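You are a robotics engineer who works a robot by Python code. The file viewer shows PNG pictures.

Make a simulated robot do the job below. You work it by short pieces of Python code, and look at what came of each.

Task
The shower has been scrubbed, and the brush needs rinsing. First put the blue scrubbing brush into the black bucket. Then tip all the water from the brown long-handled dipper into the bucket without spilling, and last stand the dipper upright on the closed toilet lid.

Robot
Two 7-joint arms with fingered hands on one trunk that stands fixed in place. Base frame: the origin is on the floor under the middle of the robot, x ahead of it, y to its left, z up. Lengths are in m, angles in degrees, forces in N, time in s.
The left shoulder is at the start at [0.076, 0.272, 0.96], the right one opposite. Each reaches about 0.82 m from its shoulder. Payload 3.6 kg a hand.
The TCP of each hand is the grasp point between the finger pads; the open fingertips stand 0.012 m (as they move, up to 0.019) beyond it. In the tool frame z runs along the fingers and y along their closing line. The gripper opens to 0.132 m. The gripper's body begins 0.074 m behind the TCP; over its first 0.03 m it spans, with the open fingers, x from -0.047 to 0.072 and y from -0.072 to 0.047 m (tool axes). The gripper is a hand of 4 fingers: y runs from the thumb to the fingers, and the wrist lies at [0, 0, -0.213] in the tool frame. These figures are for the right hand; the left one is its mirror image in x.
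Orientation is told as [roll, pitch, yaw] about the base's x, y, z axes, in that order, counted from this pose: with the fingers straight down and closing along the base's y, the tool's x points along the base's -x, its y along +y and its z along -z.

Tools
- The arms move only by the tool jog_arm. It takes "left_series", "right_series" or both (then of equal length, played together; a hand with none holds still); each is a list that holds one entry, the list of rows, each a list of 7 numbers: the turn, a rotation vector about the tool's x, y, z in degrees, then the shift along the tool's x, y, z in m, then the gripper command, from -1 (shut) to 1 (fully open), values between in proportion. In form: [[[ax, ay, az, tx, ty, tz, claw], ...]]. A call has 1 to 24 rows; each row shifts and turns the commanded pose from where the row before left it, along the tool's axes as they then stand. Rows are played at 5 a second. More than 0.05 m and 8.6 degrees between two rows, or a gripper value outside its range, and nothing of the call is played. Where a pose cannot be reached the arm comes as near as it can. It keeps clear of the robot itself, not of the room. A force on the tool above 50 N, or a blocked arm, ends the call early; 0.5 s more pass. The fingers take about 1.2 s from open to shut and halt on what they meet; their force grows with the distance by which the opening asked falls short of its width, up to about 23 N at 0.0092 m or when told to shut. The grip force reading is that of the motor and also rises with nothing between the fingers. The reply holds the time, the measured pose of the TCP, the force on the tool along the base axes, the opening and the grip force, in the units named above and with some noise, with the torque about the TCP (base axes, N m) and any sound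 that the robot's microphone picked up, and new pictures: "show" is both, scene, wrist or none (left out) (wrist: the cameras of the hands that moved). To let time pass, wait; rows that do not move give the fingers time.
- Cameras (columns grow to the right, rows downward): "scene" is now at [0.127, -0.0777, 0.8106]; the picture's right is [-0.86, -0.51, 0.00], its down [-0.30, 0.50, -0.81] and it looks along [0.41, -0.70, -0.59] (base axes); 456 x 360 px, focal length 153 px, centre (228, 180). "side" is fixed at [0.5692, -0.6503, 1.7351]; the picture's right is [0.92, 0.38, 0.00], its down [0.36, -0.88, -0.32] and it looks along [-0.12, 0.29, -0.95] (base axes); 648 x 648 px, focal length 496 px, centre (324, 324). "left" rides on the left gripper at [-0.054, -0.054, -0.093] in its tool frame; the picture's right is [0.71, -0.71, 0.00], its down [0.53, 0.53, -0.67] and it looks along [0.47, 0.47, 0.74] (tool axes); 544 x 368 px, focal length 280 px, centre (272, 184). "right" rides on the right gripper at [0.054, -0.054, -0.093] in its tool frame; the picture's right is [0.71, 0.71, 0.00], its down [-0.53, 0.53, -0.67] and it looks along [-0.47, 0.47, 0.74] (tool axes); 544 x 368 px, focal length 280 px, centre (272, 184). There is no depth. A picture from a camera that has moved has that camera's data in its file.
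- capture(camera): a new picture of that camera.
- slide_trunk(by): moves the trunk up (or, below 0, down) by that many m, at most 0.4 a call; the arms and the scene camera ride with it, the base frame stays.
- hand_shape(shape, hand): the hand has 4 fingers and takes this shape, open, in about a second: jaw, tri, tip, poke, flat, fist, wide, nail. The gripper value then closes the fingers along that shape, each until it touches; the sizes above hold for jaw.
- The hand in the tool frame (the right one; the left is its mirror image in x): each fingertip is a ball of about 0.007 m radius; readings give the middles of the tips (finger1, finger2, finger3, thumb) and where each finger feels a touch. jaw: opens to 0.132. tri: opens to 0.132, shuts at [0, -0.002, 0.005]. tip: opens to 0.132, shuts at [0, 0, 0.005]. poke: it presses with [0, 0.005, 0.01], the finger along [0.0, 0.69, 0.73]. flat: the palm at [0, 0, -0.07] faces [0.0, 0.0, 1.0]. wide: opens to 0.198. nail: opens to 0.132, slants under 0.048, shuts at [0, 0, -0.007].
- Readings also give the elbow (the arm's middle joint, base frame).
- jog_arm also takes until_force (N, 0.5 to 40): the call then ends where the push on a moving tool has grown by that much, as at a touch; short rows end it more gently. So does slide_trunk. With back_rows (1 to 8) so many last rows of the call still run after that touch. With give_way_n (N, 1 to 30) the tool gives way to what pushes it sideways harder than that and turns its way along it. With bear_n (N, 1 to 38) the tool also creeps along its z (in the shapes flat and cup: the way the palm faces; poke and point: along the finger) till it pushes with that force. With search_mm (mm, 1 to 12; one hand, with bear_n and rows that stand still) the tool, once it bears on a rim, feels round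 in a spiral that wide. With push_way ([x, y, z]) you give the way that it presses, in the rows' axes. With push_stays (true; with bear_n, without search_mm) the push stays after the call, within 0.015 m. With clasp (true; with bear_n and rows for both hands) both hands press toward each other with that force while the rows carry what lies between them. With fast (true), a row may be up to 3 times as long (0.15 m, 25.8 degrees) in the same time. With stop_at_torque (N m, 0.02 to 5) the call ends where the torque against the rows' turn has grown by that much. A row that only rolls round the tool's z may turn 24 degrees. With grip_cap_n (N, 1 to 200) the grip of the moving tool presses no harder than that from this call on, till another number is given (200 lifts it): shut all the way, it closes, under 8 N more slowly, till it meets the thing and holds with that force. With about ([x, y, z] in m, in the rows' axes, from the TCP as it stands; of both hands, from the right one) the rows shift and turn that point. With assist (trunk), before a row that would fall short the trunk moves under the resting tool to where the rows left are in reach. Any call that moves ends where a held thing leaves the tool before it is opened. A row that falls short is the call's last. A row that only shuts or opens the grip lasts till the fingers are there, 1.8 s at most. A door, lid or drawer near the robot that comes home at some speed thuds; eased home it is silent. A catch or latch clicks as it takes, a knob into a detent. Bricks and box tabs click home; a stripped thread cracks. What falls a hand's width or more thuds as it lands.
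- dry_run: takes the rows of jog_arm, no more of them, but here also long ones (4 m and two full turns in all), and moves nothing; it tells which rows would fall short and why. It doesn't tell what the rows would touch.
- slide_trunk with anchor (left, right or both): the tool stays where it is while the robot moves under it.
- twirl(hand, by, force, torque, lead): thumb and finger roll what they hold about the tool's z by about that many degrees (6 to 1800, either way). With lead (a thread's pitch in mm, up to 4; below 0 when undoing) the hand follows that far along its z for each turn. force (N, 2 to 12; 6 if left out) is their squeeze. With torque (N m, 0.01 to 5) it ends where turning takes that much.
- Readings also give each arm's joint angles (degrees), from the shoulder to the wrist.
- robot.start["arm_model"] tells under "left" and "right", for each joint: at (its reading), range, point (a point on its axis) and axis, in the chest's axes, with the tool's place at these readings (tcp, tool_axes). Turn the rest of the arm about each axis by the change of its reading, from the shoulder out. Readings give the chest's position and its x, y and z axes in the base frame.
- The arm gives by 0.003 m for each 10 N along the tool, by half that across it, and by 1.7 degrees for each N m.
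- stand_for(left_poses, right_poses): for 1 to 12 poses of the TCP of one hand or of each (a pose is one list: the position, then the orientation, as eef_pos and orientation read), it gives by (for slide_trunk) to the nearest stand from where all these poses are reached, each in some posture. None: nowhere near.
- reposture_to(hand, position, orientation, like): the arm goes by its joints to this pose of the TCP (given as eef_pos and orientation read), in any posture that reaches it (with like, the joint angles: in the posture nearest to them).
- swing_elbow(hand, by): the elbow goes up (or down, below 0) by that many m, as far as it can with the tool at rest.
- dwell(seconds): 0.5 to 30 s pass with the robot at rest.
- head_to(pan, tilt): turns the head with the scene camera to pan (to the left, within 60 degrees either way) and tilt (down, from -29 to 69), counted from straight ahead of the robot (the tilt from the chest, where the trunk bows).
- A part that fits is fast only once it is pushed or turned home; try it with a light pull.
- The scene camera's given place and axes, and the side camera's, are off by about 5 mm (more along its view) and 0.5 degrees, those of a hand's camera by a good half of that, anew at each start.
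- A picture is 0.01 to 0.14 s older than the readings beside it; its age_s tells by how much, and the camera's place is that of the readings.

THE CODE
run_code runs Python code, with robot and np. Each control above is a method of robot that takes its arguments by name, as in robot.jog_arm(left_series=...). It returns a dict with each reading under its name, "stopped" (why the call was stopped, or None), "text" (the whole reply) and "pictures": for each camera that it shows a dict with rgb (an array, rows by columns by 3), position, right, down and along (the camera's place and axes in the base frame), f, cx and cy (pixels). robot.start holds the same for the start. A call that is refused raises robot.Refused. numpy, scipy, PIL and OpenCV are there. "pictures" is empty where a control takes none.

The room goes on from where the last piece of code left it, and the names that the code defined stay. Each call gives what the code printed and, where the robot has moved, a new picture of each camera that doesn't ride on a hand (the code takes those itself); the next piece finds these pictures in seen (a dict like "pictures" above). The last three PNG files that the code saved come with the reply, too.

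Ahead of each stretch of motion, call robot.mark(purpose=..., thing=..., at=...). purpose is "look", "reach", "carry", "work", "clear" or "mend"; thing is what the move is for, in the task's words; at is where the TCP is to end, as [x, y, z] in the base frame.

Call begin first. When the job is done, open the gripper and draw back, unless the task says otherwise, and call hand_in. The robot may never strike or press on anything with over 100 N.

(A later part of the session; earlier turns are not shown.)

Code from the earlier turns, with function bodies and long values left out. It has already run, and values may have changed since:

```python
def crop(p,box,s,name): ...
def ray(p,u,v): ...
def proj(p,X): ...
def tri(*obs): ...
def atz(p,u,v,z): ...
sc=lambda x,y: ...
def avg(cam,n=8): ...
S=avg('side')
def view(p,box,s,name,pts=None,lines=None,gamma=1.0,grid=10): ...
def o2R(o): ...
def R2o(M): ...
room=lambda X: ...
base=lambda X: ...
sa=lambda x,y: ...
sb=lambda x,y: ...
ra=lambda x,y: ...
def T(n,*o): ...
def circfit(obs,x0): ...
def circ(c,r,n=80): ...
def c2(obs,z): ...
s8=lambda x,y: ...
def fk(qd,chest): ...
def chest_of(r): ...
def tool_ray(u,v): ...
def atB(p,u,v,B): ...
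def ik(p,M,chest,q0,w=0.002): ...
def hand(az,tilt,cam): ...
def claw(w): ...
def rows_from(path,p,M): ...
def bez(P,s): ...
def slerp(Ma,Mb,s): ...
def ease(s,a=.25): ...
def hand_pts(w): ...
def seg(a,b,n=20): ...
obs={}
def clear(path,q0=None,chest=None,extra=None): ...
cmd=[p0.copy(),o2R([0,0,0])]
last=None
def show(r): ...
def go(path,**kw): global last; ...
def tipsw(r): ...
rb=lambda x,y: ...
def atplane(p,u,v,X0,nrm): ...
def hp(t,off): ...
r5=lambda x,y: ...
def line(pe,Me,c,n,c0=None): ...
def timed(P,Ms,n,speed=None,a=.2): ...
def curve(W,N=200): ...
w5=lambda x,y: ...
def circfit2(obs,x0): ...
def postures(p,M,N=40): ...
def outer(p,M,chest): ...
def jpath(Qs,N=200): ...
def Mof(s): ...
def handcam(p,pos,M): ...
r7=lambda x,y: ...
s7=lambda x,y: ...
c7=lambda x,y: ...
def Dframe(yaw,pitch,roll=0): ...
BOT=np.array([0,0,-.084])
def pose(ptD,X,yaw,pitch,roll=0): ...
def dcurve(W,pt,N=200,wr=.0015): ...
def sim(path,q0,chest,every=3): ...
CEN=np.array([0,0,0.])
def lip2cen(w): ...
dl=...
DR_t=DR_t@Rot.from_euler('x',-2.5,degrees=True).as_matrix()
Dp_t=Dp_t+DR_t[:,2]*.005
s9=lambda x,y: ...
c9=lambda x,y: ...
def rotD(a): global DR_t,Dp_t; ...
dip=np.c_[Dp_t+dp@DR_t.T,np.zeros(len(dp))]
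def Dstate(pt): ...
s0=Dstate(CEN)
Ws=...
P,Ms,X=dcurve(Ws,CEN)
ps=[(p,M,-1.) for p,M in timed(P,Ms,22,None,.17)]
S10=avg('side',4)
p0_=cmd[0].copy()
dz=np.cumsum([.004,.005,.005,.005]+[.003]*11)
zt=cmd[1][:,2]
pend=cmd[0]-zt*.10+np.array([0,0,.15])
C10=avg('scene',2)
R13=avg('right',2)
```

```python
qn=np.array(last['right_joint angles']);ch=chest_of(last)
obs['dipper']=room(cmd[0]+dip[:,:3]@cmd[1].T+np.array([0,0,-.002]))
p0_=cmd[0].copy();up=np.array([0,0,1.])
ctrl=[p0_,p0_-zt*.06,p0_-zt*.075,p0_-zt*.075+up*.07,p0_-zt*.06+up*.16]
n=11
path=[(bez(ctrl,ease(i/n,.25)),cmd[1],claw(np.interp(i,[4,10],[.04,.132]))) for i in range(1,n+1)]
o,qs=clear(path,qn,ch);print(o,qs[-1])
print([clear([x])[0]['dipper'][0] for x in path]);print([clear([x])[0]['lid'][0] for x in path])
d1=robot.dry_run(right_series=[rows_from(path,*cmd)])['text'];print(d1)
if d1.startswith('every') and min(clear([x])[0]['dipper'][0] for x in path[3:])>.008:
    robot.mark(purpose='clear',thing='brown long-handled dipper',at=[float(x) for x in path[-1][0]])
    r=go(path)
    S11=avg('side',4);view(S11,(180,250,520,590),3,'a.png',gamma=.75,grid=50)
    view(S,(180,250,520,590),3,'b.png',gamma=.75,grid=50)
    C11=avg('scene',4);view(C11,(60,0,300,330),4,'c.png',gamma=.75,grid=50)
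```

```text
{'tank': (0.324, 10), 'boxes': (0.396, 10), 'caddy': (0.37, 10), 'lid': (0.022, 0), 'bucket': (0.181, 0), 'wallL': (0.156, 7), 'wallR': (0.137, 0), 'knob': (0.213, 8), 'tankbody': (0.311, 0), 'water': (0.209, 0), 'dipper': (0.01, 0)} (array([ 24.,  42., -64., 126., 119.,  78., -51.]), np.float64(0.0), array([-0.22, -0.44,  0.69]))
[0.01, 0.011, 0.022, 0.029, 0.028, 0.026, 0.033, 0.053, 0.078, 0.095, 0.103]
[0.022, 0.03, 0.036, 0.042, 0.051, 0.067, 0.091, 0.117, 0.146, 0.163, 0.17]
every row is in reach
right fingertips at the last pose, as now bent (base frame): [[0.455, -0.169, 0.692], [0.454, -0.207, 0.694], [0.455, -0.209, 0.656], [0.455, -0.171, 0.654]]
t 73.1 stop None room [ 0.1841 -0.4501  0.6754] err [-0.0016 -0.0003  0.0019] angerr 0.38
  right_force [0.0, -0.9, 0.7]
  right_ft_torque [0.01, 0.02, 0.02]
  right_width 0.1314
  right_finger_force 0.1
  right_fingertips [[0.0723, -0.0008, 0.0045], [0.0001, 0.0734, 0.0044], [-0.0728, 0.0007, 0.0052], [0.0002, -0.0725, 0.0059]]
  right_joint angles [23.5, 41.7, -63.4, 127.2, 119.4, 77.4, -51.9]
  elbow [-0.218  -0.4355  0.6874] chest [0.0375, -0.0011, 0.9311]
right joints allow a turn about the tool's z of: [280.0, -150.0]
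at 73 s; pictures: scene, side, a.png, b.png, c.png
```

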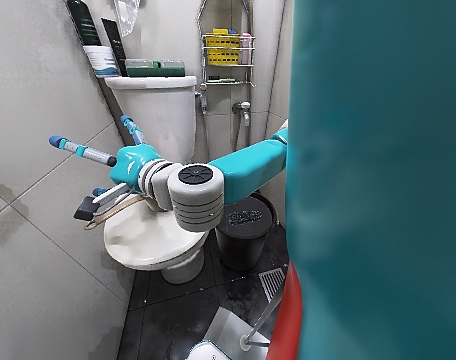

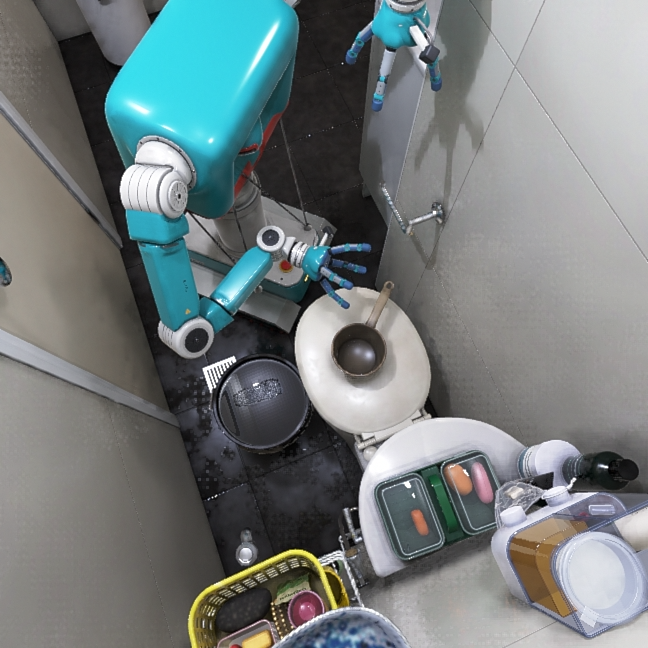

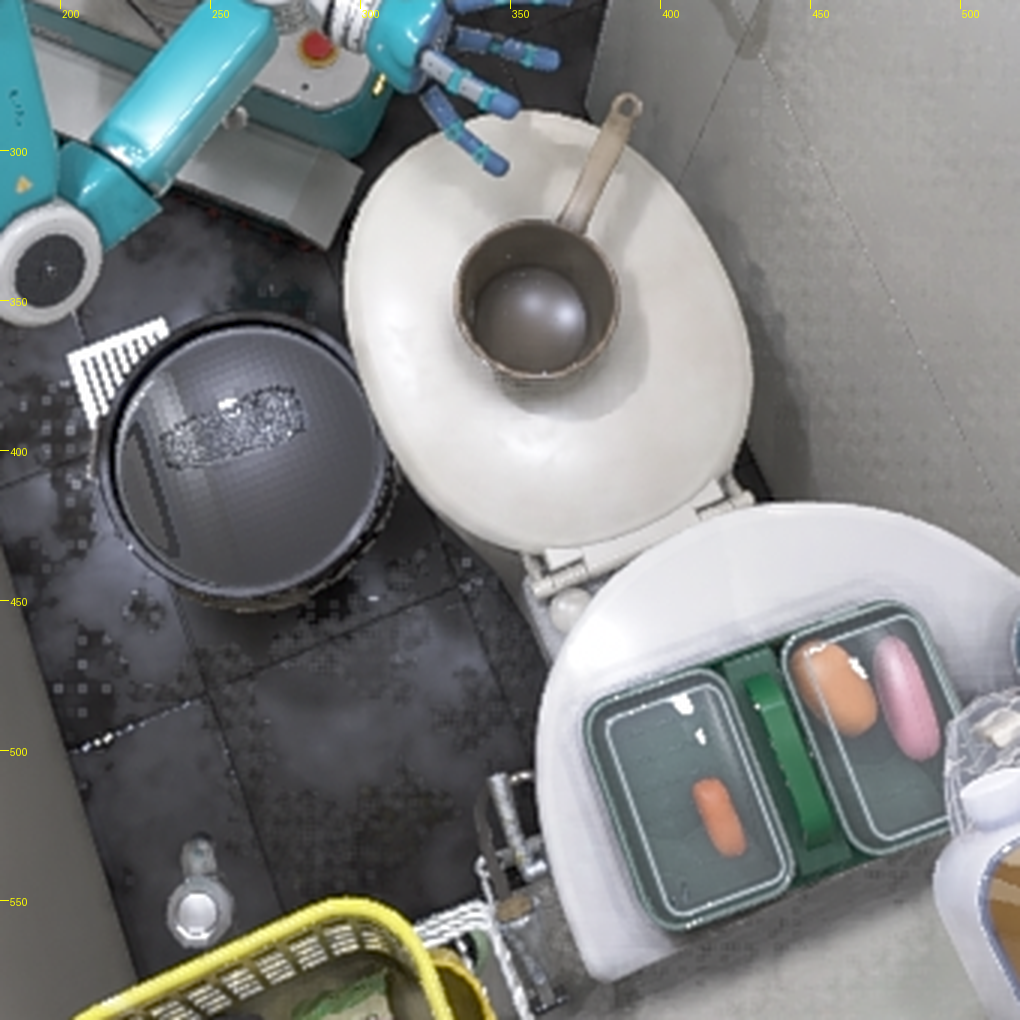

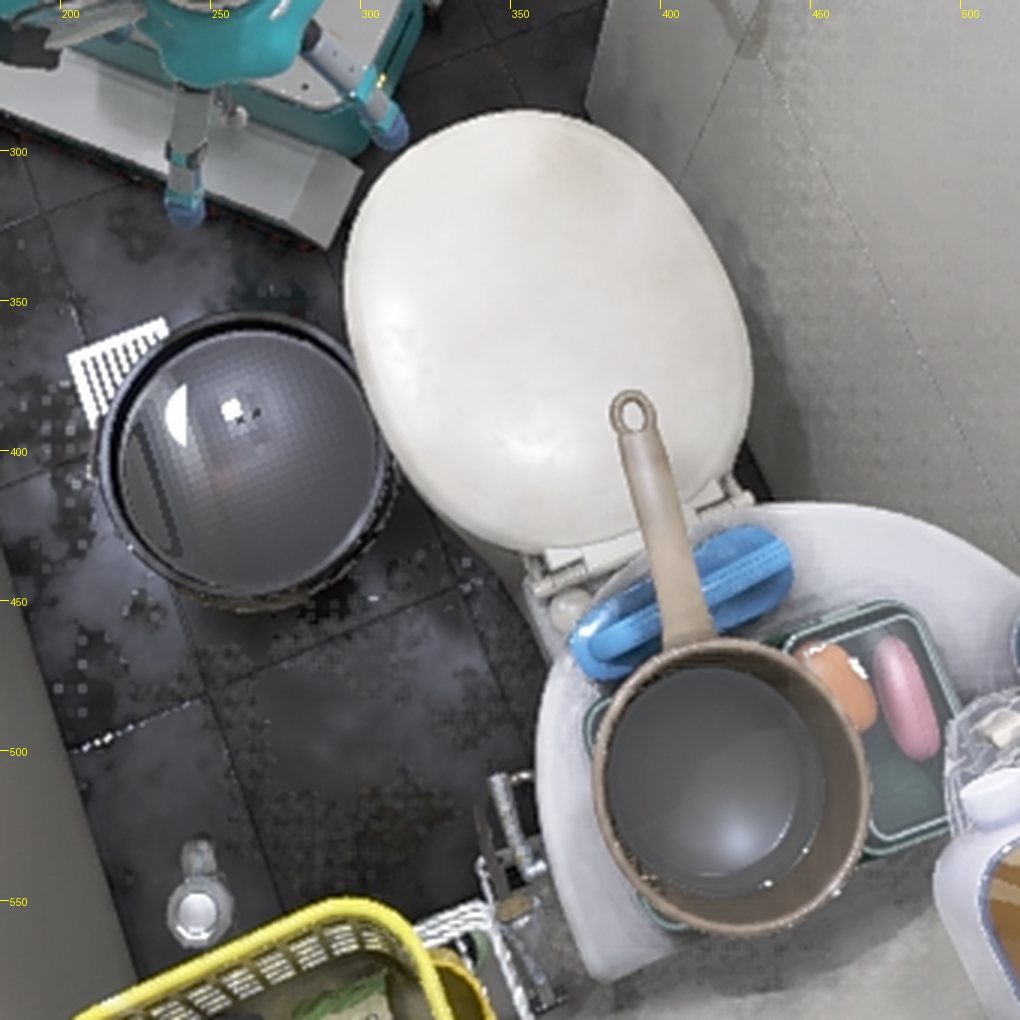

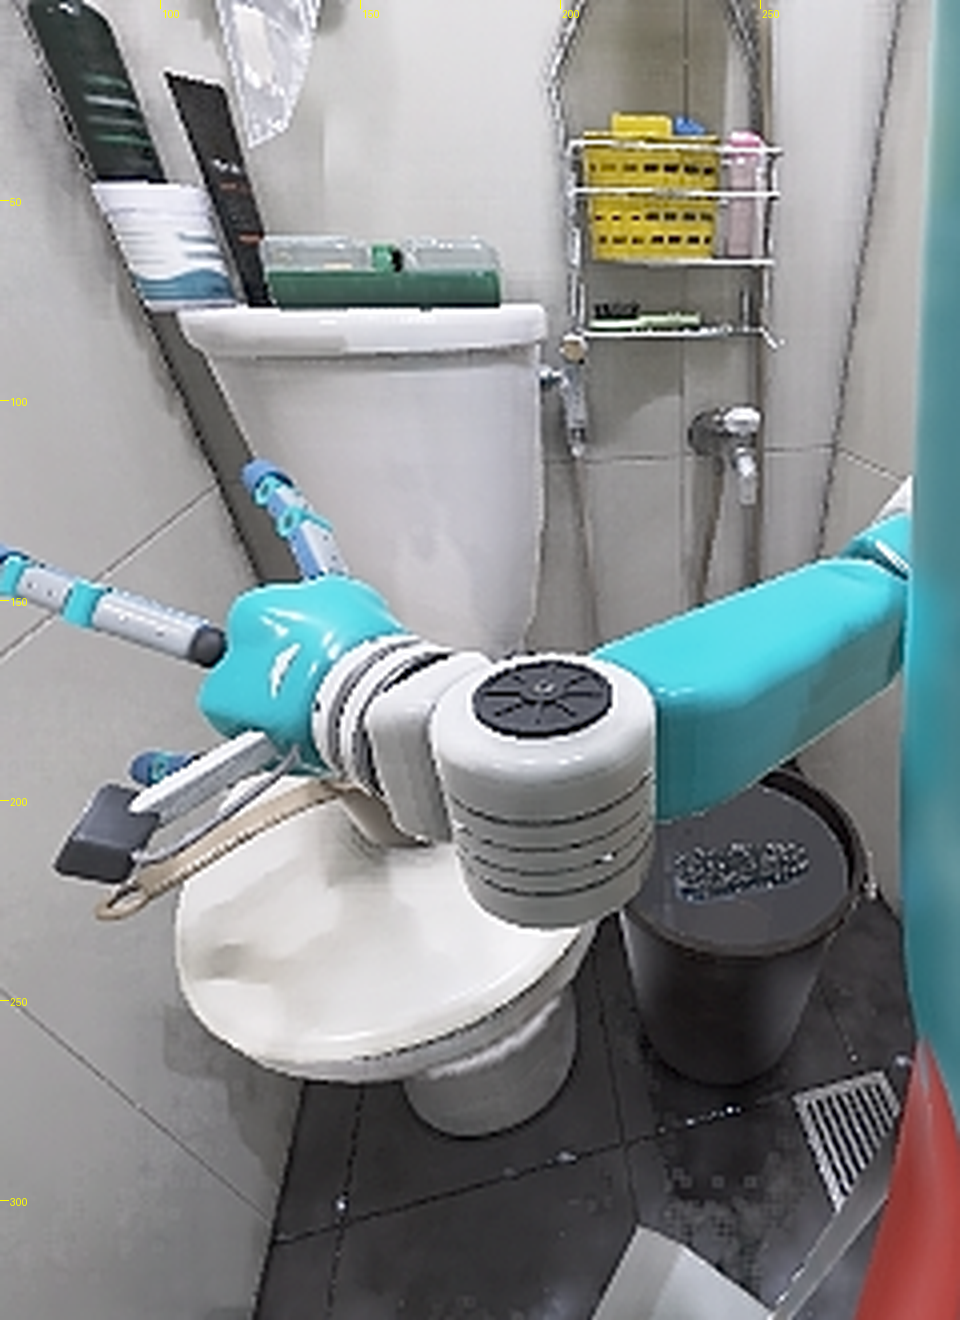

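Request:
hand_in()

```text
Handed in.
```

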